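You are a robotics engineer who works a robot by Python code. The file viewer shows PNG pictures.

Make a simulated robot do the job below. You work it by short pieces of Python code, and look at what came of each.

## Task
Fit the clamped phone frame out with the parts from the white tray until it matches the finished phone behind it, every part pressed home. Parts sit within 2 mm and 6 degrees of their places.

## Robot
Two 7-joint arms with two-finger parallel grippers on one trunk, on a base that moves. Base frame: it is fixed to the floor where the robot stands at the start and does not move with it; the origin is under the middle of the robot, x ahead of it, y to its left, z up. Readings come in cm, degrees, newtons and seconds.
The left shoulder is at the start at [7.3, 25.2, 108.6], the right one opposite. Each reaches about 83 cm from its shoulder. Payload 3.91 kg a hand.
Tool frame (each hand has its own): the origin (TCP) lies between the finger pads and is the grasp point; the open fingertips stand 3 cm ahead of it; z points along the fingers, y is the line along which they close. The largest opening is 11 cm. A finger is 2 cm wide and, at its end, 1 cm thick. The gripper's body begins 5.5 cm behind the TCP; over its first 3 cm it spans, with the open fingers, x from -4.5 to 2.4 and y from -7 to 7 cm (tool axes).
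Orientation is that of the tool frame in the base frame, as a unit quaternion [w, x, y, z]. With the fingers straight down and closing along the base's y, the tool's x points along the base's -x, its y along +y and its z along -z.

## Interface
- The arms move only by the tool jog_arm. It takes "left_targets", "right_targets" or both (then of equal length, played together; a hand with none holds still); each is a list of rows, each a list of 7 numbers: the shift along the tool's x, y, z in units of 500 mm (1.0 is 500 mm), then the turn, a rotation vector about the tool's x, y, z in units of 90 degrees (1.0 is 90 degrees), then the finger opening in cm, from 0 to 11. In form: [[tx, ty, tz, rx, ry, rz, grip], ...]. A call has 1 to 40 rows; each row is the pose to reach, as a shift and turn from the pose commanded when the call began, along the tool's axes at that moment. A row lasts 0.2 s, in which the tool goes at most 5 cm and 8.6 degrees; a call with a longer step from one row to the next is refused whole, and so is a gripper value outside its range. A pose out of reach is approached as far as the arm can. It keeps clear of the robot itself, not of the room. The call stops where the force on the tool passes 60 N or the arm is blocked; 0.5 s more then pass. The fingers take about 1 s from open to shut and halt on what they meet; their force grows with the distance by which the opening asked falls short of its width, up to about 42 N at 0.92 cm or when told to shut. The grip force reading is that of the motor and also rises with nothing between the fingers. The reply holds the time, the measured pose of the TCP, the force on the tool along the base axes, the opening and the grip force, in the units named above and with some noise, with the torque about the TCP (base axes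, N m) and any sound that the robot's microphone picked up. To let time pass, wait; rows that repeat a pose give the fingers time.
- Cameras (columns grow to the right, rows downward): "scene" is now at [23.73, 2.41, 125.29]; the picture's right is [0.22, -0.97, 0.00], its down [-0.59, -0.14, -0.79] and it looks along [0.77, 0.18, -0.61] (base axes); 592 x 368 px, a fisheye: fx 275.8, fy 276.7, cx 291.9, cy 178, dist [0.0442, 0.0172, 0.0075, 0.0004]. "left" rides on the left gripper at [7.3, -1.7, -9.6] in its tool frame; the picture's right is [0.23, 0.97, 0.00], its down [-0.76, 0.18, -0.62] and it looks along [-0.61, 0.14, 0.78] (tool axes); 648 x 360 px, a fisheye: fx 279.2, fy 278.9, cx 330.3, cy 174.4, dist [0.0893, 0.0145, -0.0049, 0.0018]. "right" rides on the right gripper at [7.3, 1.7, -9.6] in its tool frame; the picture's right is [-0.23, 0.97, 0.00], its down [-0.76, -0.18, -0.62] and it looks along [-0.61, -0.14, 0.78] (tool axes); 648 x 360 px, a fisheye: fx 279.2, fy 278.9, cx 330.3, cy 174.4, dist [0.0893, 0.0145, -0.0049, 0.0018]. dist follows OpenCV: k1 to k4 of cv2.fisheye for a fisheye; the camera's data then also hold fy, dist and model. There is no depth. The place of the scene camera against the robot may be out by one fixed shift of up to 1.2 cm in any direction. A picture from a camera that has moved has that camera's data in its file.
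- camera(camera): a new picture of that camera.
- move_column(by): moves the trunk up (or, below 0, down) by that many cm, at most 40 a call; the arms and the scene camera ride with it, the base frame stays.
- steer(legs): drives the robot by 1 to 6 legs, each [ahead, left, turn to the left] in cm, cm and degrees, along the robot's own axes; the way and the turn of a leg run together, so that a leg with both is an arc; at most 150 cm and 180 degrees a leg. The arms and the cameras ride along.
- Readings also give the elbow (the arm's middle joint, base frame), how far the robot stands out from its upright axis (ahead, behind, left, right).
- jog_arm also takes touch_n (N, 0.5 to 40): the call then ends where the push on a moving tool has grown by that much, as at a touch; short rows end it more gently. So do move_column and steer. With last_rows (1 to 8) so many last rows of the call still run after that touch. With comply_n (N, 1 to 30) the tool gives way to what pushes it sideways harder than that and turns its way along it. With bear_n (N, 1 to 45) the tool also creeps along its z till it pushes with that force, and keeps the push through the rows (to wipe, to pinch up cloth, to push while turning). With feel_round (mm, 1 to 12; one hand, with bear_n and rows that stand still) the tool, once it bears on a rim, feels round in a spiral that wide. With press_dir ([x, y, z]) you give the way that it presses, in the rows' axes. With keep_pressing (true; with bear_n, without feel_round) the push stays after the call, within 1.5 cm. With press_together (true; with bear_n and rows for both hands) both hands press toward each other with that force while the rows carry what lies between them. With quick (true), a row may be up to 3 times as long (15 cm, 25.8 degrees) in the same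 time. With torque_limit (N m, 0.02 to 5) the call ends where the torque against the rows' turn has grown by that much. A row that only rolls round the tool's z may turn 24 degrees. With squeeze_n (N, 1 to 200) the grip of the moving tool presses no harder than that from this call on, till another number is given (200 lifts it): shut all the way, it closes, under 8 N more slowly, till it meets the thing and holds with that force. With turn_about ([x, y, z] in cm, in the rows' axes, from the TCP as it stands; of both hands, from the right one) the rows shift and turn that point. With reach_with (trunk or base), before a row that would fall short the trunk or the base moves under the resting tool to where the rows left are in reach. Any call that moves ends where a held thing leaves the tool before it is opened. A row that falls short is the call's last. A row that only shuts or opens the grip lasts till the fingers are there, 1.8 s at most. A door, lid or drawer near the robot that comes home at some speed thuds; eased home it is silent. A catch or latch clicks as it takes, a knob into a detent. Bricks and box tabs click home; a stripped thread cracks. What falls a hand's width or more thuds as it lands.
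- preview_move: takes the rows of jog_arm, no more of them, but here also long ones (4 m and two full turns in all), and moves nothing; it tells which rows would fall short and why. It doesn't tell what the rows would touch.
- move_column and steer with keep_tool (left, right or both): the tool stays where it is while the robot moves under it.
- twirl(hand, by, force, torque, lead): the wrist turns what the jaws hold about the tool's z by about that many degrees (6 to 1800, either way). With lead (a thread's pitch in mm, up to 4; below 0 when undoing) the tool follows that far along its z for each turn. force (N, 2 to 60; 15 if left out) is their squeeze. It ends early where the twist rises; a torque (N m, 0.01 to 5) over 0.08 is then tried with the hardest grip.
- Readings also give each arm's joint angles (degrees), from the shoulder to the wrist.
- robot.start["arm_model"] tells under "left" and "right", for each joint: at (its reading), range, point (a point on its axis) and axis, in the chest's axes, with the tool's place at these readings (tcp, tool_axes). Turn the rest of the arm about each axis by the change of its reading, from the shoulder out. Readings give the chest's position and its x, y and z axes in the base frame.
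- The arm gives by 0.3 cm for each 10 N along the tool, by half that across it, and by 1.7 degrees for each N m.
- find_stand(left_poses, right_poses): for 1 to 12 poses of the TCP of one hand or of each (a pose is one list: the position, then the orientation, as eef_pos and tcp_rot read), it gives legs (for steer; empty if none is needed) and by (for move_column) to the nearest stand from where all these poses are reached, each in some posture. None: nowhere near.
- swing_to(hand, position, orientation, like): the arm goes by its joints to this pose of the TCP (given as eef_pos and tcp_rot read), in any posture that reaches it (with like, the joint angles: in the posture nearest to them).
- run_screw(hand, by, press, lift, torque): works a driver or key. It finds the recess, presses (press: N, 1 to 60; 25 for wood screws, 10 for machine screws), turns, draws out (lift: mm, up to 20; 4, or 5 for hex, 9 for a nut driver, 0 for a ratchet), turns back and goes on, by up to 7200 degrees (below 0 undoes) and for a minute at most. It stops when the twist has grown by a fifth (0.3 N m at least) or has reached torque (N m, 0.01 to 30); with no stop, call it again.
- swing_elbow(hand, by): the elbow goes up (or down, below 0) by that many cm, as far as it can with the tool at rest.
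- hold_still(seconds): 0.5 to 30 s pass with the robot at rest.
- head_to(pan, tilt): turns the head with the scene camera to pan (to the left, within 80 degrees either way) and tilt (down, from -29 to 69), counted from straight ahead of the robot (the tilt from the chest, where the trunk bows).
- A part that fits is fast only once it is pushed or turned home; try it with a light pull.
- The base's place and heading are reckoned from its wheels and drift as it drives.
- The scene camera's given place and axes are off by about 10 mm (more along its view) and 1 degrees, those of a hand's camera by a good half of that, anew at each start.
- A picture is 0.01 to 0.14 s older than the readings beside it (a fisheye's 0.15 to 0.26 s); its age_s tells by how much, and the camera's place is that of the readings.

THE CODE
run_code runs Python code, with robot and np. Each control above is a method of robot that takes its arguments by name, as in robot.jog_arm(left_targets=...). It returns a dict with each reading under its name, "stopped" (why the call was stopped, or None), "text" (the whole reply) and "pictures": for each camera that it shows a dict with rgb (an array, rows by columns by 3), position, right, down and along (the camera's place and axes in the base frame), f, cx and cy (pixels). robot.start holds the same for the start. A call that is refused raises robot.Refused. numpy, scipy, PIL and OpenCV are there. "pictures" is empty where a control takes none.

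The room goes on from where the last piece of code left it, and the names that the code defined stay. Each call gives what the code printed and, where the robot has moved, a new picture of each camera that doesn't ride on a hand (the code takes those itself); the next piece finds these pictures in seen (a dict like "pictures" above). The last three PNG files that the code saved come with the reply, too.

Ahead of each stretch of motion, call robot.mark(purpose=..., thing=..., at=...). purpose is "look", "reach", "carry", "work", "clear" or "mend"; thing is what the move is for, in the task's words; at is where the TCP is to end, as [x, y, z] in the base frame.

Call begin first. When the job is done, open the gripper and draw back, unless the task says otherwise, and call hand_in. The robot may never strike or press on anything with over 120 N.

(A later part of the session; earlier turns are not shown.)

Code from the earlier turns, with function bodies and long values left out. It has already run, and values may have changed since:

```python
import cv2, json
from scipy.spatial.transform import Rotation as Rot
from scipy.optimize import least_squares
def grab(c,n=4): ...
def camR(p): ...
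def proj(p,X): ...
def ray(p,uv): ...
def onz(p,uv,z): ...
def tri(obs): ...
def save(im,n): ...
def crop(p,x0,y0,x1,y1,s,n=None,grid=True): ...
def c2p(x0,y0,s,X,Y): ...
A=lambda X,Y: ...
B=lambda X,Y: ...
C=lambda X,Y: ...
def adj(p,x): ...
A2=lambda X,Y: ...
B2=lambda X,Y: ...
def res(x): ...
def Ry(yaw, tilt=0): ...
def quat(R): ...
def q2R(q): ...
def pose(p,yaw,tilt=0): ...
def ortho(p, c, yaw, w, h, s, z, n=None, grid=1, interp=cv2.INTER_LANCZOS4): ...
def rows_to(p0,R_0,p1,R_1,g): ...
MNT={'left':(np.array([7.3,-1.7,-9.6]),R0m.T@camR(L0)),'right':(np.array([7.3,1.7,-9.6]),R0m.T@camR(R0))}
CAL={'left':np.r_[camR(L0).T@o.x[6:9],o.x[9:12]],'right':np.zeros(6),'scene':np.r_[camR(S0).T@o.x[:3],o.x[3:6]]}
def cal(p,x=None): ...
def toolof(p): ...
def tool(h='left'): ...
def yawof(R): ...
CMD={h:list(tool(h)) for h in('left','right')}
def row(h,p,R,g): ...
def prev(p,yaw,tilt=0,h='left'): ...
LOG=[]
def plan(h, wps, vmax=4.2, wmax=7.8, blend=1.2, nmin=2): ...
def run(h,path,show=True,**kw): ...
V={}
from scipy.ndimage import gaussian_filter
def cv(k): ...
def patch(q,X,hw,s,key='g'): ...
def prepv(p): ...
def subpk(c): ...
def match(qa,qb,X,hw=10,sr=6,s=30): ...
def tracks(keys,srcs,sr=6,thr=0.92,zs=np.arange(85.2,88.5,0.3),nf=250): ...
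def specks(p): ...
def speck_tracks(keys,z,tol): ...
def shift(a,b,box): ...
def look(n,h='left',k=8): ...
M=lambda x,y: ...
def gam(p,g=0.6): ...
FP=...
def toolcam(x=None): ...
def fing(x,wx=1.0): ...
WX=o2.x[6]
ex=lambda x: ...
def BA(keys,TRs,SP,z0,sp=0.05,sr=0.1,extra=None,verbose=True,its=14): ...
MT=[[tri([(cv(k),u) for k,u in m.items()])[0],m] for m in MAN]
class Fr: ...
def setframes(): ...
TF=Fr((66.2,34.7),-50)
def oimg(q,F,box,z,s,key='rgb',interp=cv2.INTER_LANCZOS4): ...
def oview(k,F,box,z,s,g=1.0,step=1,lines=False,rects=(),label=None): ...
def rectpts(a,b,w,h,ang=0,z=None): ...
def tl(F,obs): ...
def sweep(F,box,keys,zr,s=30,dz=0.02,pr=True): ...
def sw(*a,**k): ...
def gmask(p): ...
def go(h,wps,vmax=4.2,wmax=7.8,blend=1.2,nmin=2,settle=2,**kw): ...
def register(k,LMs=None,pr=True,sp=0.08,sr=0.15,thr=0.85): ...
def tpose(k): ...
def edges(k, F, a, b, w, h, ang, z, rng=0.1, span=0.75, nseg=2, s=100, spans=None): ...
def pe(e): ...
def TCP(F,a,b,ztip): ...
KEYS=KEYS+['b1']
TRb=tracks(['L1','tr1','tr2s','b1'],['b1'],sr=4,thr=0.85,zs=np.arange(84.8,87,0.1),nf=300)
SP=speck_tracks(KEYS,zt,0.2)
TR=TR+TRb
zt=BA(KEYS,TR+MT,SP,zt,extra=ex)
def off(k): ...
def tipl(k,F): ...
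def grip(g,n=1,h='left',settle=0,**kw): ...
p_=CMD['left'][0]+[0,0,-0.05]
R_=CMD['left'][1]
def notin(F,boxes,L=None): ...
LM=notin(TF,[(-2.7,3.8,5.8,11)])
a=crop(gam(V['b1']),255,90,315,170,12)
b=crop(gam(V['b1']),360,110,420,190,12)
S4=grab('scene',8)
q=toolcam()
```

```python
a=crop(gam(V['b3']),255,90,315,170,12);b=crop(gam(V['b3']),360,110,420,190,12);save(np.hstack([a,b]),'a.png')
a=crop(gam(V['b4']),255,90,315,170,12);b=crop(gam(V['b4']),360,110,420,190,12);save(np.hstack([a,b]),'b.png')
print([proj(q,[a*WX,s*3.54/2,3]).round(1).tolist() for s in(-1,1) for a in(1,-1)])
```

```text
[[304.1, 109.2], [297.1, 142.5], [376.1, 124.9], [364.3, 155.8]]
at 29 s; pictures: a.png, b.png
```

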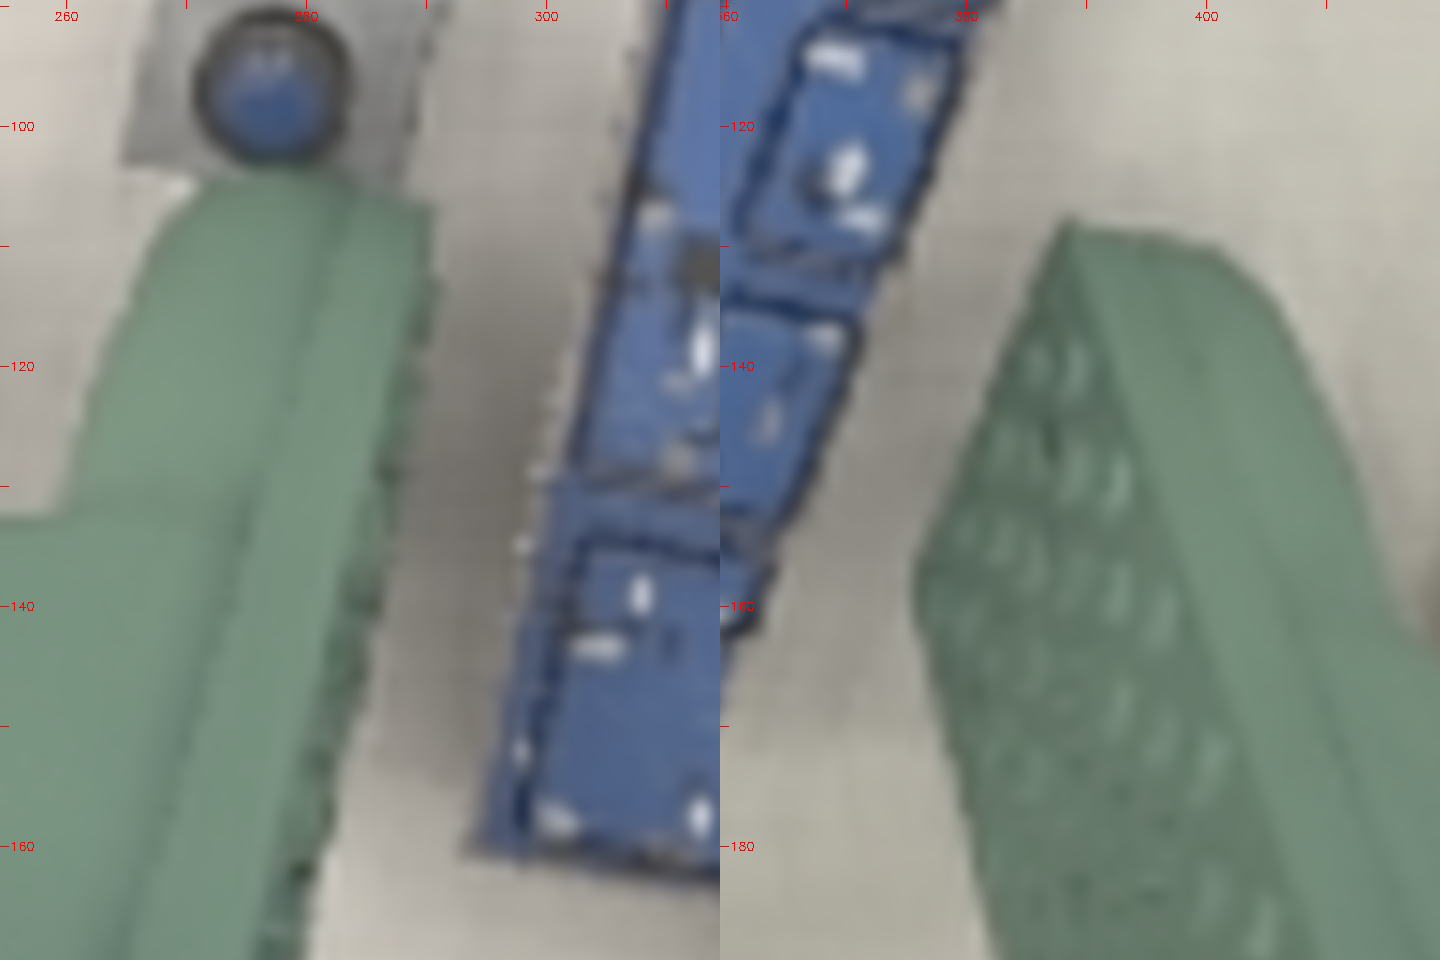

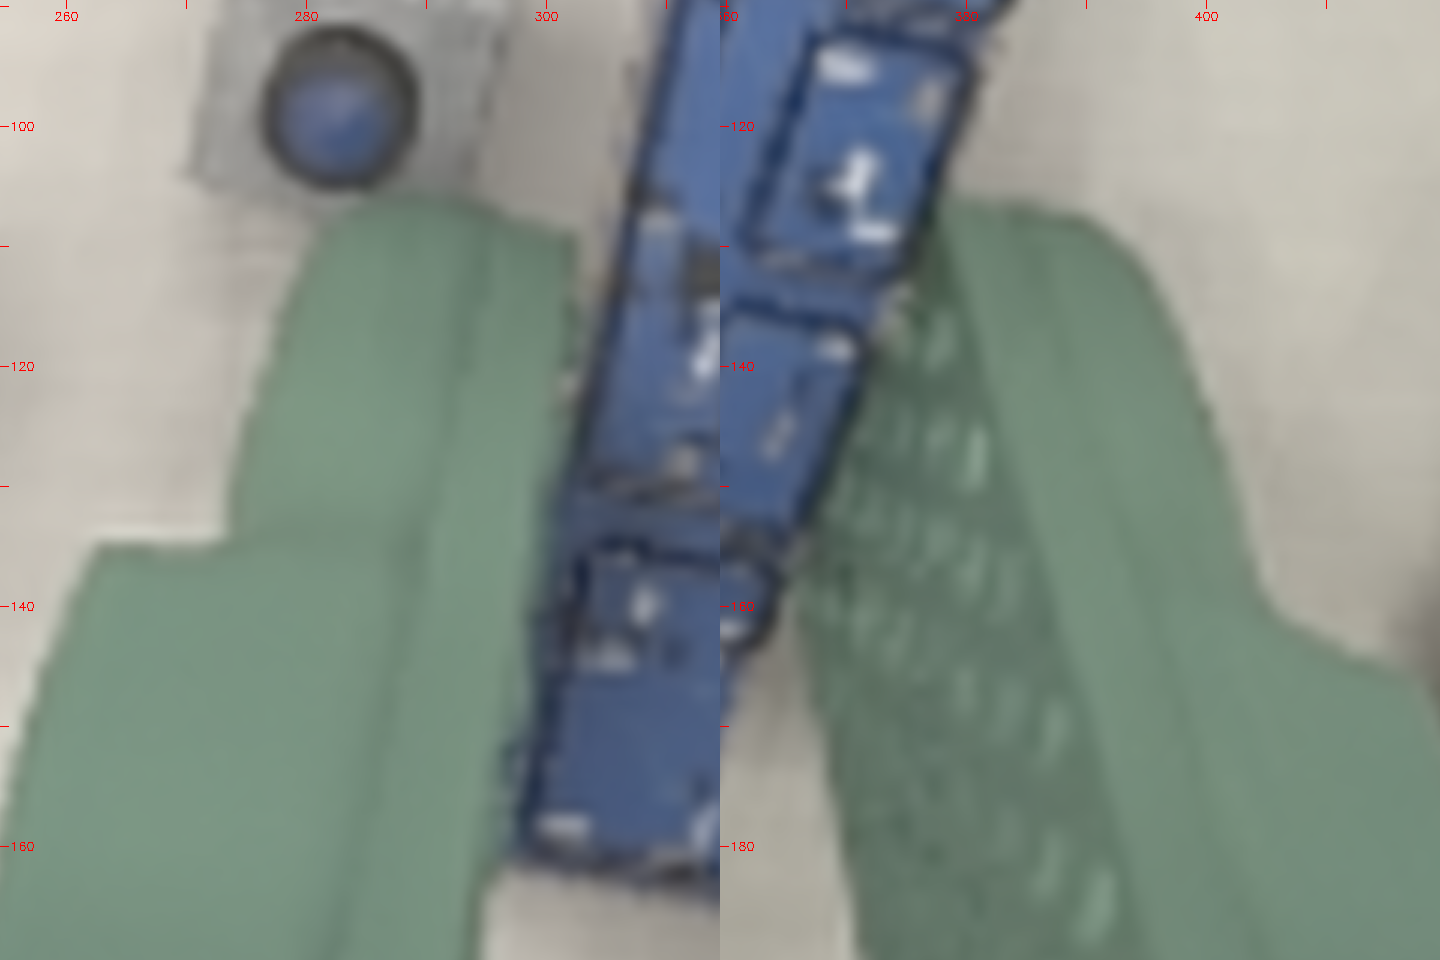

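```python
FP2=[(a,np.sign(b),11.0,u) for (a,b),u in FP]+[(1,-1,4.69,c2p(255,90,12,434,206)),(1,1,4.69,c2p(360,110,12,350,218)),(-1,1,4.69,c2p(360,110,12,192,580)),(1,-1,3.56,c2p(255,90,12,578,236)),(1,1,3.56,c2p(360,110,12,216,195))]
def fing2(x,wx,dl):
    q=toolcam(x);return np.concatenate([(proj(q,[a*wx,s*(w/2+dl),3])-u)/0.35 for a,s,w,u in FP2])
o2=least_squares(lambda y:np.r_[fing2(y[:6],y[6],y[7]),y[:3]/0.6,(y[3:6]-CAL['left'][3:])/0.003],np.r_[CAL['left'],1,0.1]);print(o2.x[:3].round(3),np.degrees(o2.x[3:6]).round(2),o2.x[6:],o2.fun.round(1))
WX,DL=o2.x[6:];ex=lambda x:fing2(x,WX,DL)
oldS=np.mean([MT[i][0][2] for i in(3,4,5,9)]);oldT=np.array([t[0] for t in TRb]).copy();print(toolcam()['position'],oldS)
for t in TR+MT+SP:
    for k in('b2','b4'): t[1].pop(k,None)
KEYS=KEYS+['b3']
zt=BA(KEYS,TR+MT,SP,zt,extra=ex);FF,RF=setframes()
print(toolcam()['position'],FF.o,FF.ang,[MT[i][0][2].round(3) for i in(3,4,5,9,0,1,2)],'tray shift',np.median(np.array([t[0] for t in TRb])-oldT,0))
```

```text
[-0.466 -0.003  0.669] [-0.19  0.7  -0.15] [0.95138198 0.09663774] [ 0.9  1.  -0.7 -0.5  0.4 -0.2 -0.   0.3  0.3 -0.1 -1.4  0.6  0.8  0.6
 -0.5 -0.5  0.3 -1.1 -0.8 -0.   1.1 -0.3  0.2  0. ]
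[ 6.67642252 -2.00908854 -8.89205437] 87.19122403709348
cal [-0.46  -0.     0.671] [-0.17  0.68 -0.15] zt 85.082 sd [0.019 0.02  0.021] [0.076 0.074 0.068] 0.05
L1 277 med 0.19 bad 4 [-0.021  0.018 -0.005] [-0.05  0.04  0.02]
ref1 233 med 0.06 bad 0 [-0.239  0.037 -0.001] [ 0.07 -0.09 -1.16]
ref2 215 med 0.05 bad 2 [0.062 0.378 0.16 ] [0.05 0.02 0.1 ]
fr1 153 med 0.1 bad 2 [ 0.094 -0.037 -0.111] [ 0.09 -0.23 -0.08]
fr2 68 med 0.09 bad 1 [ 0.278 -0.242 -0.039] [0.13 0.17 0.84]
tr1 242 med 0.12 bad 10 [ 0.029 -0.598 -0.049] [-0.09  0.06 -0.01]
tr2 146 med 0.08 bad 4 [ 0.224 -0.328 -0.025] [-0.04 -0.1  -0.09]
tr2s 226 med 0.1 bad 8 [-0.025  0.01   0.034] [-0.01 -0.05 -0.  ]
b1 134 med 0.08 bad 1 [ 0.058 -0.018 -0.051] [-0.05  0.03  0.04]
b3 97 med 0.08 bad 0 [-0.021  0.007  0.007] [ 0.11  0.01 -0.05]
[ 6.78806873 -2.05227513 -9.07494696] [69.80709239  0.33149342] -51.07236975463907 [np.float64(87.358), np.float64(87.347), np.float64(87.325), np.float64(87.316), np.float64(87.309), np.float64(87.304), np.float64(87.291)] tray shift [-0.05608035 -0.07884911  0.1431032 ]
at 29 s; pictures: none, as the robot has not moved
```

```python
class Fr:
    def __init__(s,o,ang,z0=0): s.o=np.array(o[:2],float);s.ang=ang;s.z0=z0
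    @property
    def M(s): a=np.radians(s.ang);return np.array([[np.cos(a),-np.sin(a)],[np.sin(a),np.cos(a)]])
    def w(s,a,b,z):
        a,b,z=np.broadcast_arrays(a,b,z);xy=s.o+np.stack([a,b],-1)@s.M.T;return np.concatenate([xy,z[...,None]+s.z0],-1)
    def l(s,X):
        X=np.asarray(X,float);return np.concatenate([(X[...,:2]-s.o)@s.M,X[...,2:]-s.z0],-1)
    def sub(s,a,b,ang): return Fr(s.w(a,b,0),s.ang+ang,s.z0)
def setframes():
    t1,b1,b2,t2=MT[3][0],MT[4][0],MT[5][0],MT[9][0];d=(t1+t2-b1-b2)
    F=Fr((t1+t2+b1+b2)/4,np.degrees(np.arctan2(d[1],d[0])),(t1+t2+b1+b2)[2]/4-87.15)
    d=MT[2][0]-MT[0][0];G=Fr((MT[1][0]+MT[2][0])/2,np.degrees(np.arctan2(d[1],d[0])),np.mean([MT[i][0][2] for i in(0,1,2)])-87.11)
    return F,G
FF,RF=setframes();TF=Fr((66.2-0.056,34.7-0.079),-50,0.143)
def oview(k,F,box,z,s,g=1.0,step=1,rects=(),label=None):
    q=cv(k);im=np.clip(oimg(q,F,box,z,s),0,255);im=(255*(im/255)**g).astype(np.uint8).copy();a0,a1,b0,b1=box
    H,W=im.shape[:2]
    for a in np.arange(np.ceil(a0/step*2)*step/2,a1,step/2):
        X=int((a-a0)*s);maj=abs(a/step-round(a/step))<1e-6
        cv2.line(im,(X,0),(X,10 if maj else 5),(255,0,0),1);cv2.line(im,(X,H),(X,H-(10 if maj else 5)),(255,0,0),1)
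        if maj: cv2.putText(im,f'{a:g}',(X-8,22),0,0.42,(255,0,0),1)
    for b in np.arange(np.ceil(b0/step*2)*step/2,b1,step/2):
        Y=int((b1-b)*s);maj=abs(b/step-round(b/step))<1e-6
        cv2.line(im,(0,Y),(10 if maj else 5,Y),(255,0,0),1);cv2.line(im,(W,Y),(W-(10 if maj else 5),Y),(255,0,0),1)
        if maj: cv2.putText(im,f'{b:g}',(12,Y+4),0,0.42,(255,0,0),1)
    for i,rc in enumerate(rects):
        pts=rc if isinstance(rc,np.ndarray) else rectpts(*rc)
        if pts.shape[1]==3:
            d=F.w(*pts.T)-q['position'];pts=F.l(q['position']+d*((z+F.z0-q['position'][2])/d[:,2])[:,None])[:,:2]
        P_=np.c_[(pts[:,0]-a0)*s-.5,(b1-pts[:,1])*s-.5]
        cv2.polylines(im,[(P_*16).round().astype(np.int32)],True,[(255,0,255),(0,255,255),(255,255,0)][i%3],1,cv2.LINE_AA,4)
    if label or isinstance(k,str): cv2.putText(im,label or f'{k} z={z:.2f}',(40,H-14),0,0.45,(255,255,0),1)
    return im
def locate(k,F,g,z,tpl,s=40,freez=False,rot=True,search=0.25):
    # tpl=(view,frame,a,b,ang,z,box in part coords); g=(a,b,ang) guess in F
    j,G,a,b,an,zt_,box=tpl;qj=cv(j);qk=cv(k);Gs=G.sub(a,b,an)
    def hp(im,m):
        im=gaussian_filter(im,(1.0,1.0,0)); 
        if hp.on:
            bl=gaussian_filter(im*m[...,None],(10,10,0))/(gaussian_filter(m,10)[...,None]+1e-6);im=im-bl
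        else: im=im-(im*m[...,None]).sum((0,1))/m.sum()
        im=im*m[...,None];return im/np.linalg.norm(im)
    hp.on=True
    m=oimg(qj,Gs,box,zt_,s,'mask',cv2.INTER_NEAREST)*oimg(qk,F.sub(*g),box,z,s,'mask',cv2.INTER_NEAREST)
    T_=hp(oimg(qj,Gs,box,zt_,s,interp=cv2.INTER_CUBIC),m)
    def f(x): return (hp(oimg(qk,F.sub(x[0],x[1],x[2] if rot else g[2]),box,x[3] if freez else z,s,interp=cv2.INTER_CUBIC),m)-T_).ravel()
    best=min(([g[0]+da,g[1]+db,g[2],z] for da in np.arange(-search,search+.01,0.05) for db in np.arange(-search,search+.01,0.05)),key=lambda x:(f(x)**2).sum())
    x=np.array(best,float);st=np.array([0.01,0.01,0.3,0.02])
    for it in range(12):
        r=f(x);J=np.array([(f(x+st*e)-f(x-st*e))/2 for e in np.eye(4)]).T;dx=np.linalg.solve(J.T@J+1e-9*np.eye(4),-J.T@r);x=x+np.clip(dx,-4,4)*st
    return x.round(3),round(1-(f(x)**2).sum()/2,3)
LM=notin(TF,[(-2.7,3.8,5.8,11)],TR+MT+SP)
for k in('b3','b4'): register(k);print(tipl(k,TF))
print(sw(TF,(-1.8,1.1,6.8,10.3),['b1','b3','tr2s','tr1'],(85.8,86.5),dz=0.01))
TPL={'blue':('b3',TF,-0.455,8.39,0,86.18,(-1.5,1.5,-1.9,1.9))}
x,c=locate('b4',TF,(-0.5,8.39,0),86.18,TPL['blue'],freez=True);print(x,c)
x,c=locate('b4',TF,(-0.5,8.39,0),86.18,TPL['blue']);print(x,c)
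print(locate('ref1',RF,(4.79,-1.19,0),87.07,TPL['blue'][:6]+((-1.0,-0.45,0.3,2.0),),rot=False))
save(np.hstack([oview('b3',TF,(-2.6,1.9,5.9,10.9),86.18,170,g=0.7,rects=[(-0.455,8.39,3.5,4.3,0)]),oview('b4',TF,(-2.6,1.9,5.9,10.9),86.18,170,g=0.7,rects=[(x[0],x[1],3.5,4.3,x[2])])]),'a.png')
```

```text
b3: n=70 med=0.08 bad=11 tool [72.438 40.511 89.046] 40.08 tilt [0.11 0.01] | vis-cmd [ 0.001 -0.045  0.02 ] vis-cam [-0.017  0.021  0.015] tip-cmd [ 0.007 -0.044  0.02 ]
(array([-0.463,  8.613, 85.903]), np.float64(0.08))
b4: n=74 med=0.11 bad=13 tool [72.388 40.568 88.989] 40.11 tilt [ 0.2  -0.01] | vis-cmd [-0.049  0.012  0.013] vis-cam [ 0.04  -0.024 -0.019] tip-cmd [-0.039  0.011  0.013]
(array([-0.535,  8.613, 85.846]), np.float64(0.11))
{'b1/b3': (86.1, 0.96), 'b1/tr2s': (86.18, 0.85), 'b1/tr1': (86.17, 0.8), 'b3/tr2s': (86.18, 0.84), 'b3/tr1': (86.17, 0.8), 'tr2s/tr1': (86.19, 0.82)}
[-0.545  8.369  0.196 86.221] 0.948
[-0.553  8.391  0.191 86.18 ] 0.946
(array([ 4.776, -1.215,  0.   , 87.07 ]), np.float32(0.856))
at 29 s; pictures: a.png
```

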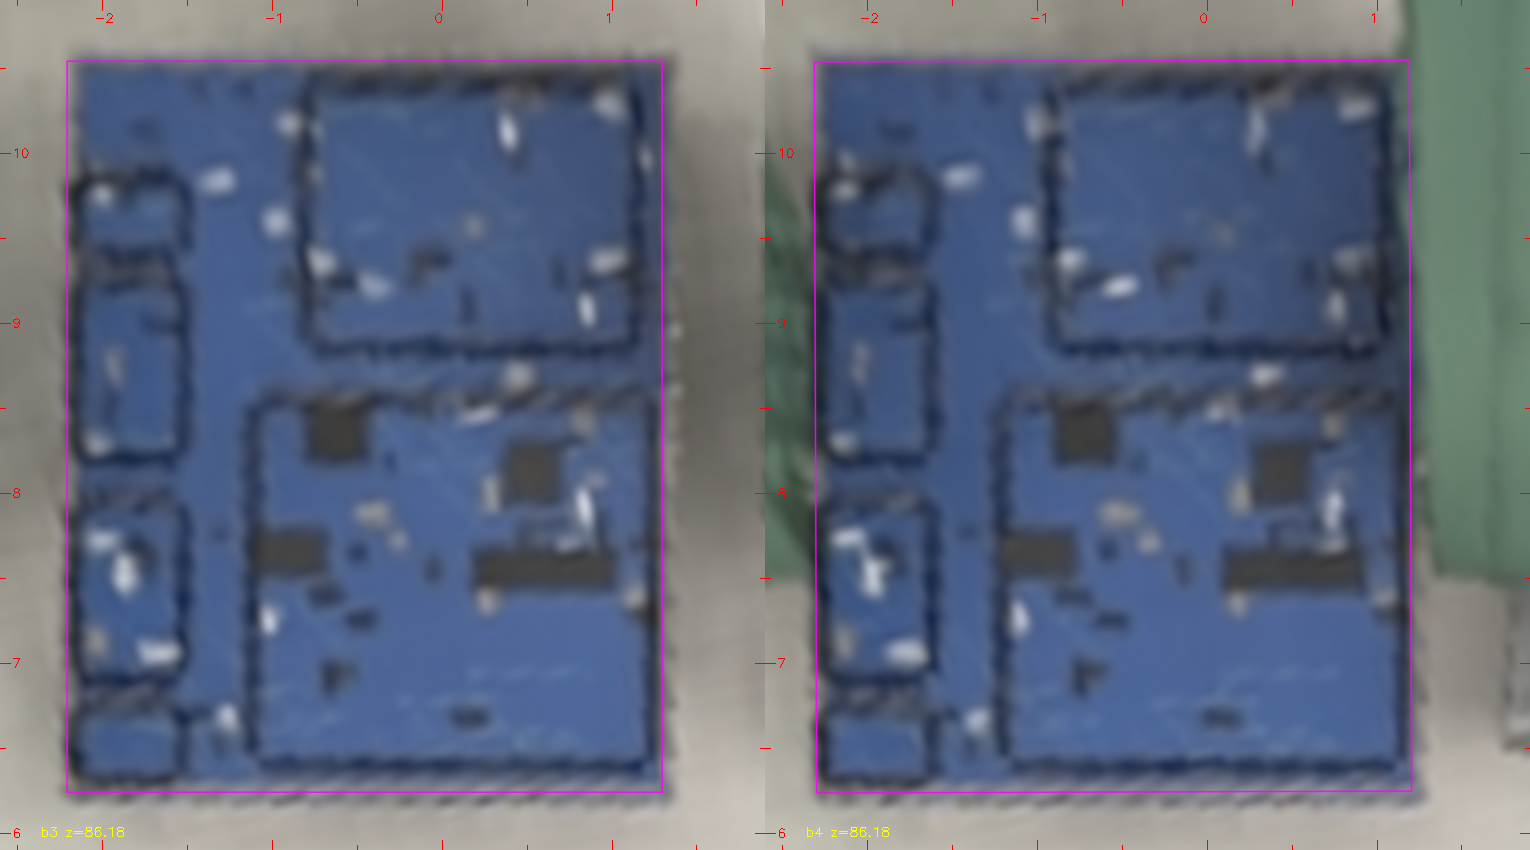

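```python
HELD={}
def sethold(k,F,x,z):
    tp,tR=tpose(k);HELD['p']=tR.T@(F.w(x[0],x[1],z)-tp);HELD['yaw']=F.ang+x[2]-yawof(tR);print('in hand',HELD['p'].round(3),round(HELD['yaw'],2))
def heldin(k,F):
    tp,tR=tpose(k);return F.l(tp+tR@HELD['p']),(yawof(tR)+HELD['yaw']-F.ang+180)%360-180
def forpart(F,a,b,ang,ztip):
    yaw=F.ang+ang-HELD['yaw'];yaw=(yaw-130+180)%360-180+130;R=Ry(yaw);p=F.w(a,b,ztip+3.0);p[:2]-=(R@HELD['p'])[:2];return p,yaw
def up(dz): return CMD['left'][0]+[0,0,dz]
sethold('b4',TF,x,86.18)
p,yaw=forpart(FF,4.785,-1.205,0,87.9)
robot.mark(purpose='carry',thing='blue main board',at=(p-[0,0,0.8]).round(1).tolist())
r=go('left',[(up(3.2),None,None),(p+[0,0,1.4],yaw,None),(p,yaw,None)],blend=1.6,settle=4)
look('b5');register('b5');print(tipl('b5',FF),heldin('b5',FF))
crop(V['b5'],0,0,648,360,2.2,'a.png',grid=False)
```

```text
in hand [0.222 0.018 2.665] -89.92
t=32.4 cmd [72.06 -4.02 91.09] 38.8 cam [72.13 -4.03 91.13] 38.69 [ 0.01 -0.07] meas [72.02, -3.99, 91.17] F [0.7, 0.3, -0.3] w 3.54 10.6
    ["left joints allow a turn about the tool's z of: [90.0, -250.0]"]
b5: n=26 med=0.30 bad=3 tool [72.133 -4.062 91.056] 38.83 tilt [ 0.09 -0.07] | vis-cmd [ 0.073 -0.039 -0.03 ] vis-cam [ 0.006 -0.03  -0.076] tip-cmd [ 0.078 -0.043 -0.03 ]
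(array([ 4.885, -0.95 , 87.87 ]), np.float64(-0.09)) (array([ 4.86627461, -1.17159315, 88.20471906]), np.float64(-0.010197683334070007))
at 32 s; pictures: scene, a.png
```

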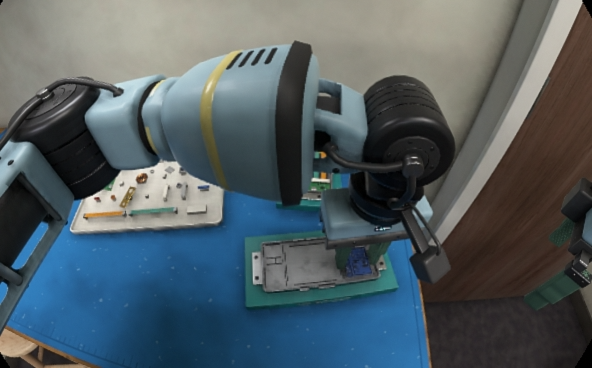

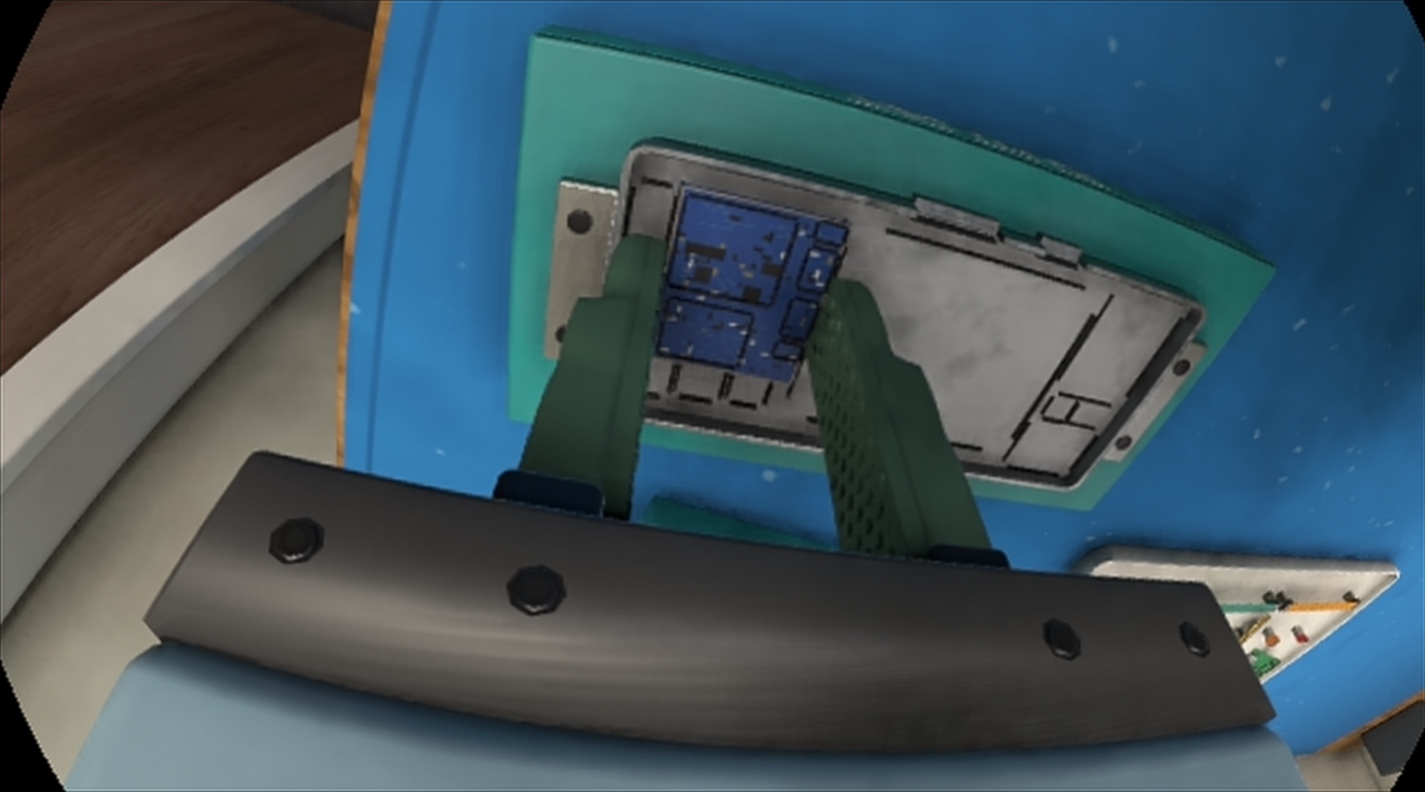

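```python
def maskheld(k,w,h,zt_=0.15,th=0.3):
    q=toolcam();P_=np.array([[HELD['p'][0]+x*(h/2+.15),HELD['p'][1]+y*(w/2+.15),HELD['p'][2]+z] for x in(-1,0,1) for y in(-1,0,1) for z in(-zt_,th)])
    m=V[k]['mask'].copy();cv2.fillConvexPoly(m,cv2.convexHull(proj(q,P_).round().astype(np.int32)),0);return m
full=V['b5']['mask'];V['b5']['mask']=maskheld('b5',3.5,4.3)
for t in LM: t[1].pop('b5',None)
TR5=tracks(['fr1','fr2','b5','ref2'],['b5','fr2'],sr=4,thr=0.85,zs=np.arange(86.9,87.9,0.1),nf=300);TR5=[t for t in TR5 if 'b5' in t[1]];print(len(TR5))
KEYS=KEYS+['b5'];SP=speck_tracks(KEYS,zt,0.2)
for t in TR+MT: 
    for k in('b2','b4'): t[1].pop(k,None)
TR=TR+TR5
oldT=np.array([t[0] for t in TRb]).copy()
MT[3][1]['b5']=np.array([579.5,221.5])/2.2-0.27;MT[4][1]['b5']=np.array([1181.5,367.5])/2.2-0.27;MT[5][1]['b5']=np.array([1122.5,442])/2.2-0.27
zt=BA(KEYS,TR+MT,SP,zt,extra=ex);FF,RF=setframes();sh=np.median(np.array([t[0] for t in TRb])-oldT,0);TF=Fr(TF.o+sh[:2],TF.ang,TF.z0+sh[2])
print(FF.o,FF.ang,FF.z0,[MT[i][0][2].round(3) for i in(3,4,5,9,0,1,2)],'tray shift',sh)
LM=notin(TF,[(-2.7,3.8,5.8,11)],TR+MT+SP)
V['b5']['mask']=full
print(tipl('b5',FF),heldin('b5',FF));hp_,ha=heldin('b5',FF)
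x,c=locate('b5',FF,(hp_[0],hp_[1],ha),hp_[2],TPL['blue']);print(x,c, locate('b5',FF,(hp_[0],hp_[1],ha),hp_[2],TPL['blue'],freez=True))
PK=dict(bat=(-1.0,0,7.39,5.98),camS=(3.8,2.35,1.08,1.08),camM=(5.15,2.35,1.26,1.26),camB=(6.69,2.35,1.57,1.57),org=(7.24,0.4,0.88,0.88),ear=(7.24,-2.0,0.98,1.67),blue=(4.8,-1.19,3.76,4.56),spk=(-6.3,2.45,2.78,2.16),mot=(-5.6,0.88,0.98,0.98),green=(-6.3,-1.55,2.78,3.86))
PR=[rectpts(*v) for v in PK.values()]
save(np.vstack([oview(k,FF,(-9.5,9.5,-4.3,4.3),87.01,80,rects=PR) for k in('b5','fr2')]),'a.png')
```

```text
74
cal [-0.461 -0.006  0.674] [-0.2   0.68 -0.16] zt 85.103 sd [0.016 0.017 0.021] [0.066 0.06  0.056] 0.038
L1 278 med 0.19 bad 4 [-0.028  0.029 -0.011] [-0.06  0.04 -0.01]
ref1 233 med 0.07 bad 1 [-0.268  0.046  0.008] [ 0.05 -0.09 -1.22]
ref2 225 med 0.06 bad 5 [0.03  0.389 0.169] [0.04 0.02 0.03]
fr1 185 med 0.11 bad 1 [ 0.081 -0.003 -0.083] [ 0.06 -0.18 -0.12]
fr2 138 med 0.09 bad 6 [ 0.23  -0.185 -0.027] [0.08 0.1  0.74]
tr1 241 med 0.12 bad 9 [ 0.028 -0.586 -0.04 ] [-0.1   0.06 -0.04]
tr2 146 med 0.08 bad 4 [ 0.231 -0.324 -0.019] [-0.05 -0.1  -0.11]
tr2s 226 med 0.1 bad 8 [-0.017  0.013  0.04 ] [-0.01 -0.06 -0.03]
b1 136 med 0.08 bad 1 [ 0.058 -0.018 -0.038] [-0.06  0.03  0.02]
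b3 102 med 0.08 bad 0 [-0.023  0.005  0.021] [ 0.11  0.   -0.08]
b5 86 med 0.13 bad 7 [ 0.003 -0.015 -0.049] [0.01 0.02 0.1 ]
[69.78443736  0.36322694] -51.13313996790602 0.2048344154850099 [np.float64(87.361), np.float64(87.379), np.float64(87.344), np.float64(87.334), np.float64(87.332), np.float64(87.326), np.float64(87.302)] tray shift [ 0.00385211 -0.00790609  0.02117614]
(array([ 4.892, -0.95 , 87.879]), np.float64(-0.07)) (array([ 4.87348259, -1.17118504, 88.2139694 ]), np.float64(0.011461571683469174))
[ 4.8730e+00 -1.1790e+00 -5.7000e-02  8.8214e+01] 0.942 (array([ 4.876e+00, -1.188e+00, -5.500e-02,  8.823e+01]), np.float32(0.943))
at 32 s; pictures: a.png
```

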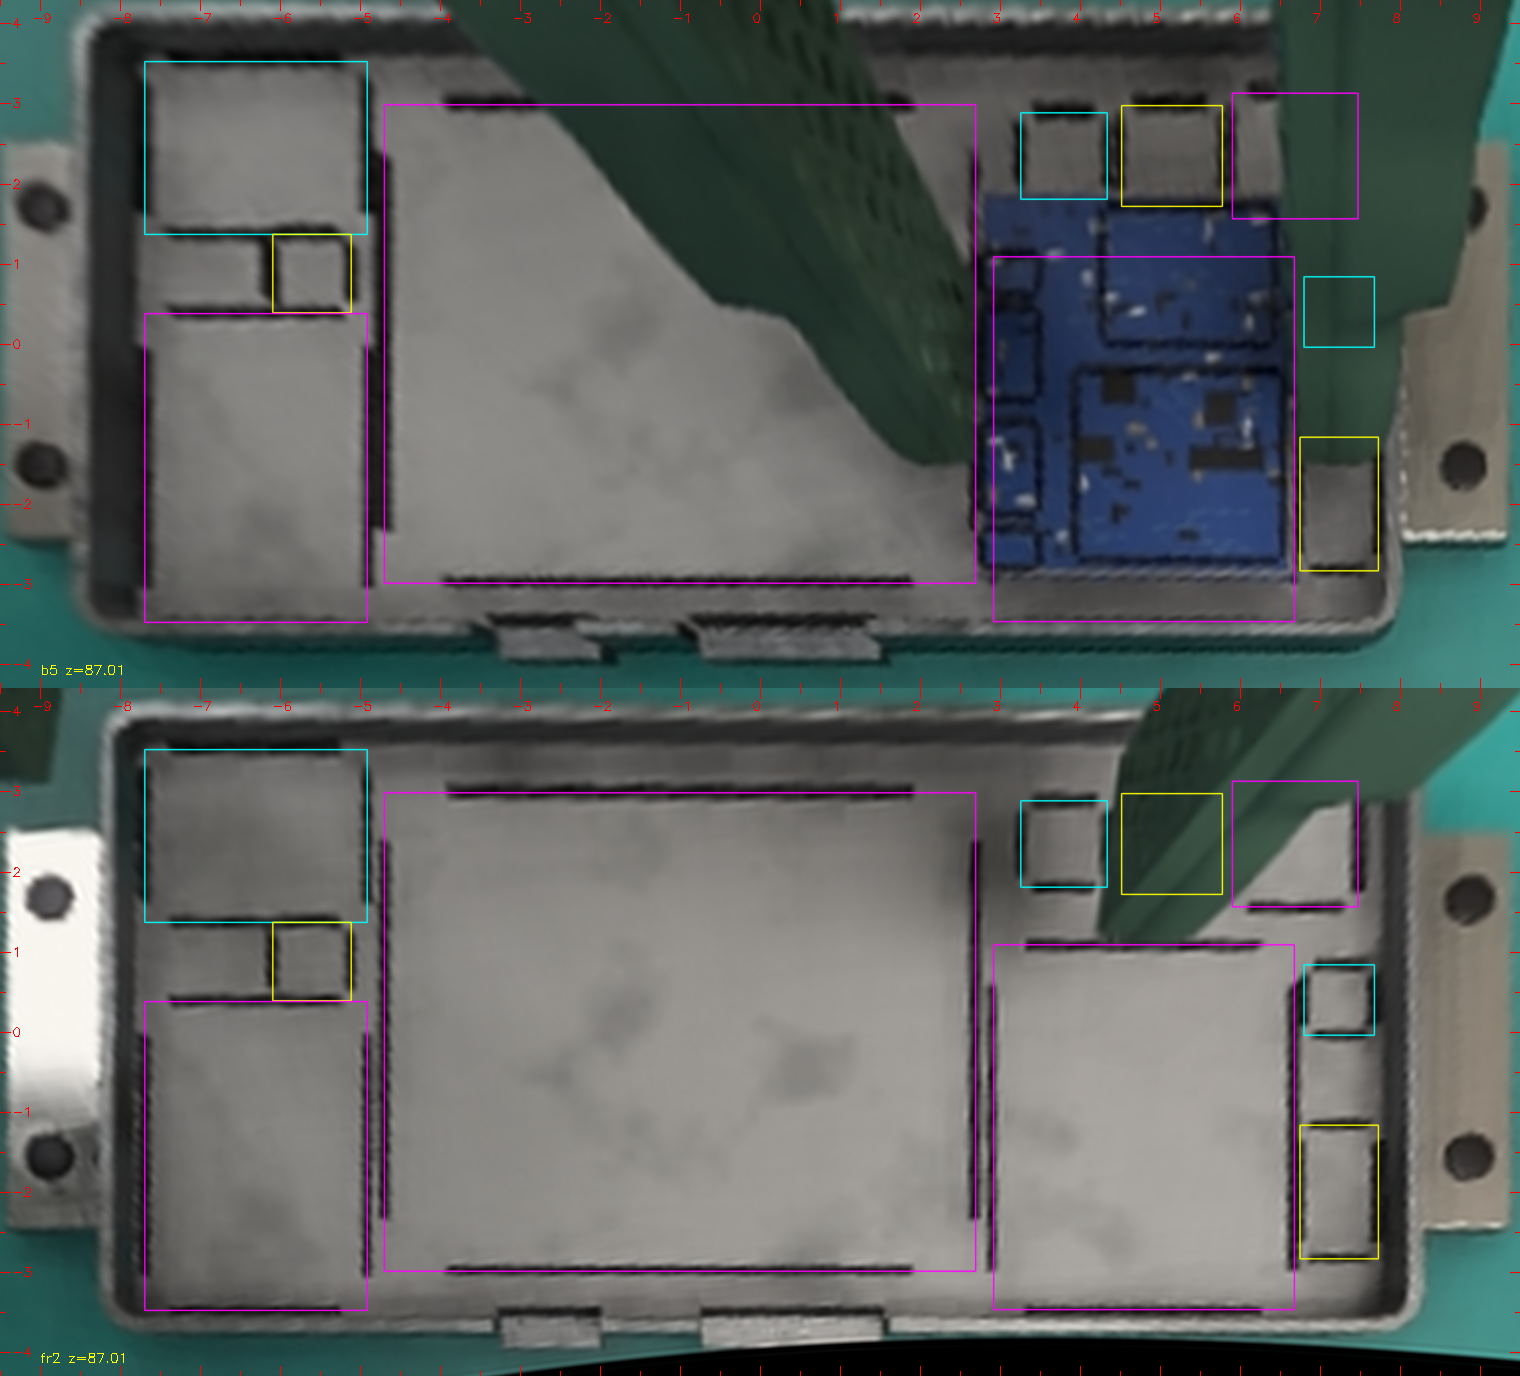

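```python
def corr(k,F,x,tgt,ztip=None):
    # new command that takes the held part from x (a,b,ang; seen in view k) to tgt, and the tips to ztip
    tp,tR=tpose(k);c,cR=V[k]['cmd'];tip=F.l(tp+3*tR[:,2])
    dang=tgt[2]-x[2];Rz=Rot.from_euler('z',dang,degrees=True).as_matrix()
    pw=F.w(x[0],x[1],0);tw=F.w(tgt[0],tgt[1],0);new=tw+Rz@(tp-pw)
    d=new-tp;d[2]=0 if ztip is None else ztip-tip[2]
    return c+d,Rz@cR
p,R=corr('b5',FF,x,(4.78,-1.205,0),87.11)
r=go('left',[(p+[0,0,0.45],R,None),(p,R,None)],vmax=0.5,settle=3,touch_n=4)
look('b6');fullm=V['b6']['mask'];V['b6']['mask']=maskheld('b6',3.5,4.3);register('b6');V['b6']['mask']=fullm
hp_,ha=heldin('b6',FF);x,c=locate('b6',FF,(hp_[0],hp_[1],ha),hp_[2],TPL['blue']);print(tipl('b6',FF),hp_,x,c)
save(oview('b6',FF,(1.5,8.5,-4.3,3.5),87.01,140,rects=[rectpts(*PK['blue']),rectpts(4.8,-1.19,3.5,4.3,0,hp_[2])]),'a.png')
```

```text
t=34.0 cmd [71.98 -3.97 90.32] 38.9 cam [71.99 -3.72 90.31] 38.7 [-0.04 -0.06] meas [72.0, -4.0, 90.42] F [0.3, 0.3, 0.6] w 3.54 11.0
    ["left joints allow a turn about the tool's z of: [90.0, -250.0]"]
b6: n=80 med=0.21 bad=13 tool [72.014 -3.949 90.332] 38.78 tilt [-0.03 -0.06] | vis-cmd [0.033 0.018 0.015] vis-cam [ 0.026 -0.229  0.021] tip-cmd [0.031 0.015 0.015]
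(array([ 4.758, -0.973, 87.127]), np.float64(-0.09)) [ 4.73965859 -1.1942775  87.46212047] [ 4.7390e+00 -1.2020e+00 -8.4000e-02  8.7462e+01] 0.941
at 34 s; pictures: scene, a.png
```

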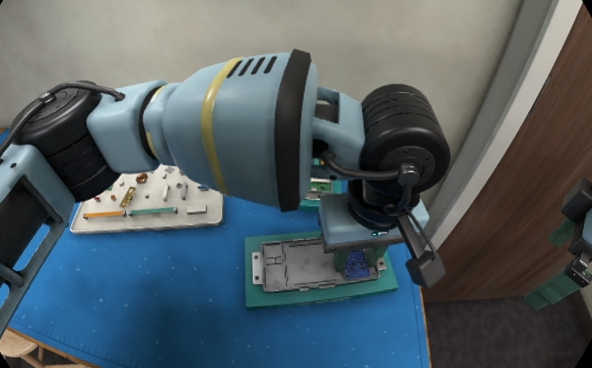

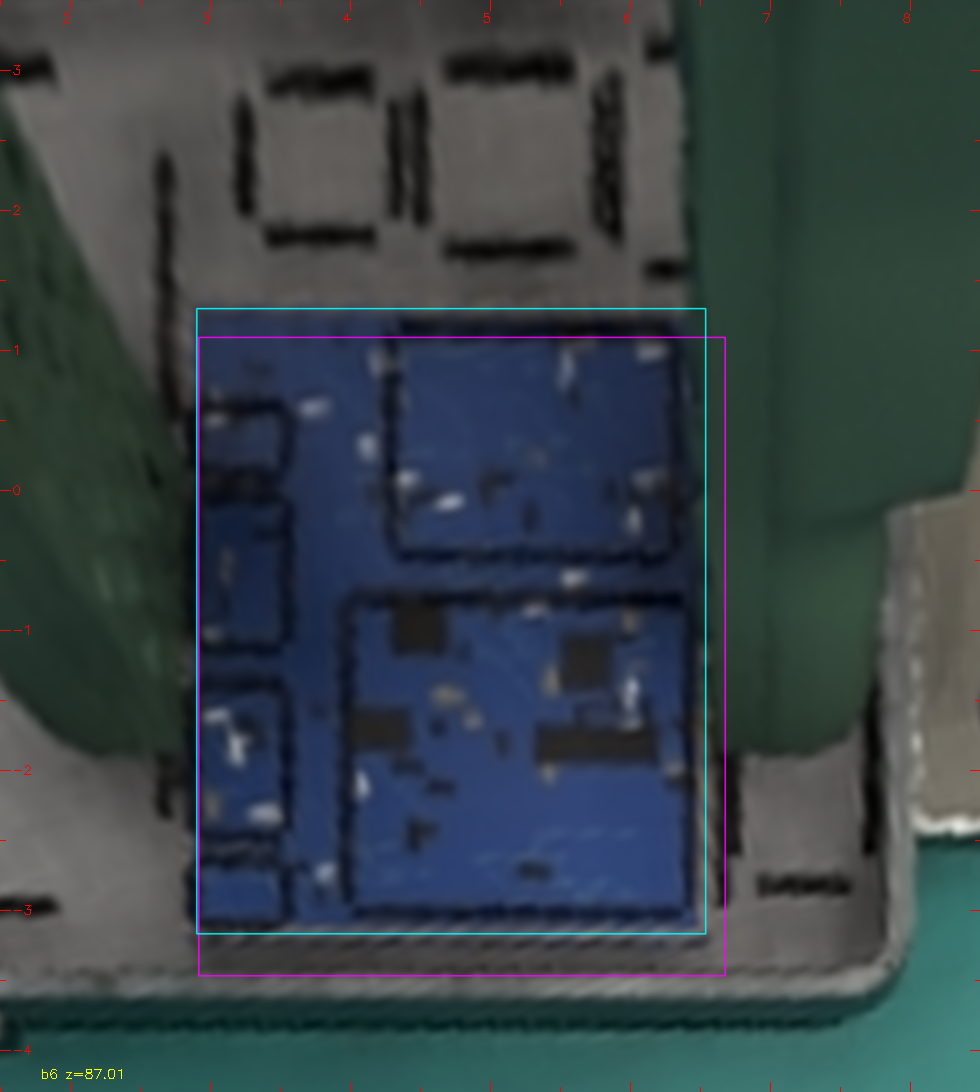

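```python
def look(n,h='left',k=8,usecmd=True):
    p=grab(h,k);p['cmd']=(CMD[h][0].copy(),CMD[h][1].copy());r_=LOG[-1][5];p['width']=r_[h+'_width'];p['meas']=(np.array(r_[h+'_eef_pos']),q2R(r_[h+'_tcp_rot']))
    if usecmd:
        t,Rm=MNT[h];p['given']=toolof(p);p['position']=CMD[h][0]+CMD[h][1]@t;p['right'],p['down'],p['along']=(CMD[h][1]@Rm).T
    p['dx']=np.zeros(6);p['mask']=gmask(p);prepv(p);V[n]=p;return p
p,R=corr('b6',FF,x,(4.78,-1.205,0),87.10)
r=run('left',[(p,R,0)]*3+[(p,R,3.9)]*3+[(p+[0,0,0.3],R,3.9),(p+[0,0,0.6],R,3.9)]+[(p+[0,0,0.75],R,3.9)]*4)
look('b7');register('b7',notin(FF,[(2.6,7,-3.9,1.6)]))
x,c=locate('b7',FF,(4.78,-1.205,0),87.07,TPL['blue']);print(x,c,locate('b7',FF,(4.78,-1.205,0),87.07,TPL['blue'],freez=True))
save(oview('b7',FF,(1.5,8.5,-4.3,3.5),87.05,140,g=0.8,rects=[rectpts(*PK['blue'])]),'a.png')
```

```text
t=36.5 cmd [72.   -4.   91.04] 39.0 cam [71.89 -3.96 91.12] 39.15 [0.06 0.06] meas [71.96, -3.93, 91.07] F [0.5, 0.5, 1.3] w 3.92 0.0
    ["left joints allow a turn about the tool's z of: [90.0, -250.0]"]
b7: n=97 med=0.21 bad=14 tool [72.007 -3.939 91.029] 39.25 tilt [0.05 0.01] | vis-cmd [ 0.002  0.061 -0.011] vis-cam [ 0.002  0.061 -0.011] tip-cmd [ 0.005  0.061 -0.011]
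[ 4.745 -1.231  0.316 87.07 ] 0.952 (array([ 4.738, -1.211,  0.304, 87.03 ]), np.float32(0.953))
at 37 s; pictures: scene, a.png
```

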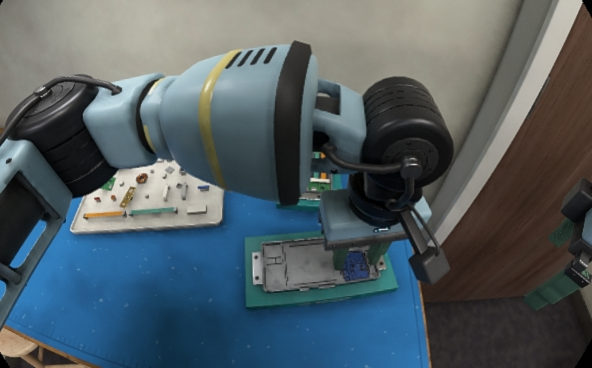

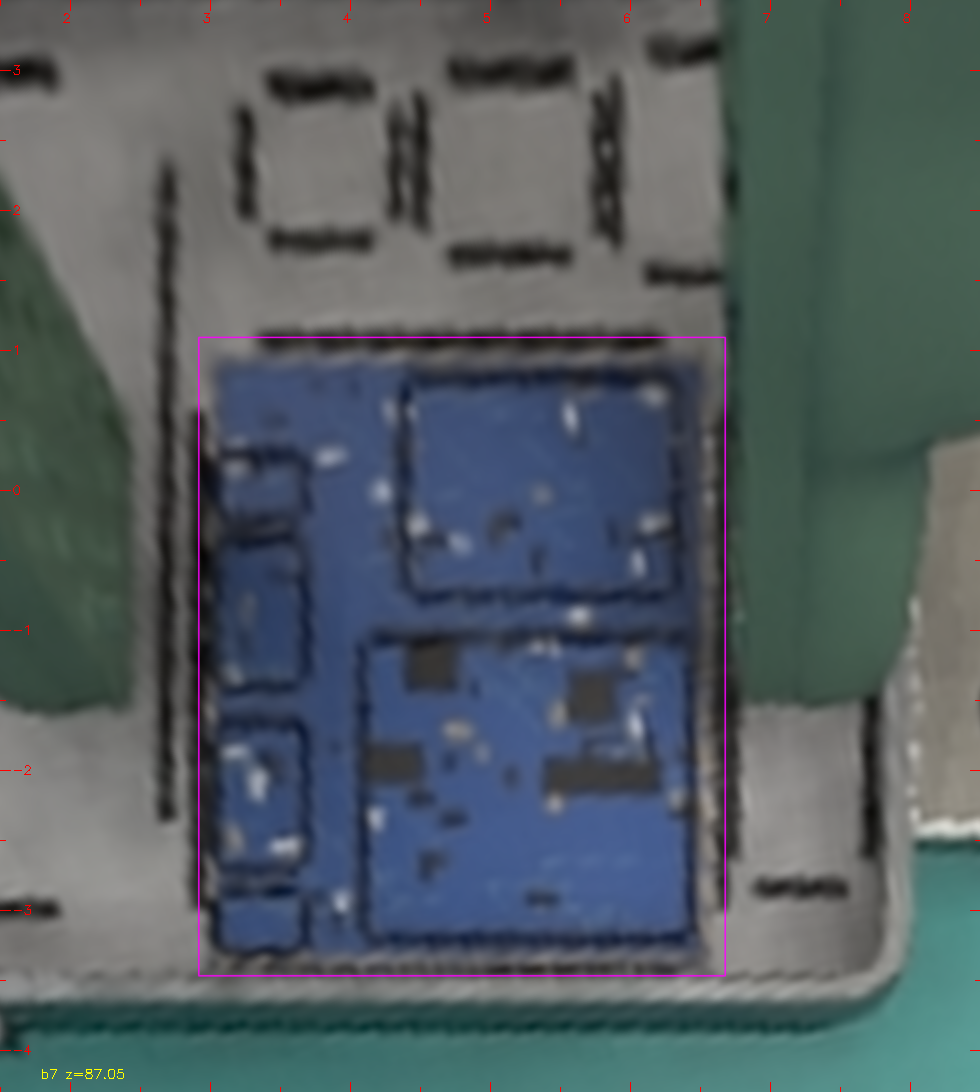

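```python
d,dy=off('b7')
p0=TCP(FF,4.78,-1.2,87.6)-d;R=CMD['left'][1]
robot.mark(purpose='work',thing='blue main board',at=TCP(FF,4.78,-1.2,87.1).round(1).tolist())
zz=[87.8,87.65,87.45,87.25,87.05,86.9,86.8,86.8,86.8,86.8]
r=run('left',[(TCP(FF,4.78,-1.2,z)-d,R,0 if i else 1.5) for i,z in enumerate(zz)])
print(r['text'])
look('b8');register('b8',notin(FF,[(2.6,7,-3.9,1.6)]),sp=0.3);print(tipl('b8',FF))
save(oview('b8',FF,(1.5,8.5,-4.3,3.5),87.05,140,g=0.8,rects=[rectpts(*PK['blue'])]),'a.png')
```

```text
t=39.0 cmd [71.84 -4.17 90.02] 39.0 cam [71.8  -4.11 90.43] 39.02 [0.18 0.06] meas [71.7, -4.09, 90.46] F [-1.7, 0.6, 11.4] w 0.04 14.3
    ["left joints allow a turn about the tool's z of: [90.0, -250.0]", 'heard: snap']
t: 39.0
left_eef_pos: [71.7, -4.09, 90.46]
left_tcp_rot: [0.002, -0.335, 0.942, 0.0]
left_wrist_force: [-1.7, 0.6, 11.4]
left_mean force: [-1.74, 0.87, 9.48]
left_moment: [0.02, 0.04, 0.01]
left_width: 0.04
left_grip_force: 14.3
left_joint angles: [121.6, 4.2, -89.4, 96.1, -89.2, 90.6, -75.1]
left_elbow: [56.32, 22.77, 109.25]
right_eef_pos: [78.12, -27.75, 98.9]
right_tcp_rot: [-0.002, -0.58, 0.814, -0.002]
right_wrist_force: [1.5, -0.2, -0.3]
right_mean force: [-0.28, -0.04, -0.12]
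right_moment: [0.02, 0.0, -0.01]
right_width: 10.99
right_grip_force: 0.1
right_joint angles: [119.4, 68.3, -69.4, 130.1, -77.6, 105.3, -161.5]
right_elbow: [75.07, -56.88, 109.39]
left joints allow a turn about the tool's z of: [90.0, -250.0]
trunk travel left (down, up): [-35.1, 16.4]
robot x, y, heading: [30.99, -17.68, 26.3]
stands out: [48.5, 30.7, 31.7, 62.1]
chest position: [35.7, -14.89, 109.66]
chest axes: [[0.7717, 0.379, -0.5108], [-0.4409, 0.8975, -0.0003], [0.4583, 0.2254, 0.8597]]
head pan, tilt: [8.0, 46.0]
heard: snap
stops so far: 1
b8: n=24 med=0.16 bad=0 tool [71.799 -4.056 90.384] 39.14 tilt [-0.07 -0.  ] | vis-cmd [-0.046  0.117  0.368] vis-cam [-0.046  0.117  0.368] tip-cmd [-0.05   0.116  0.368]
(array([ 4.703, -1.208, 87.179]), np.float64(0.27))
at 39 s; pictures: scene, a.png
```

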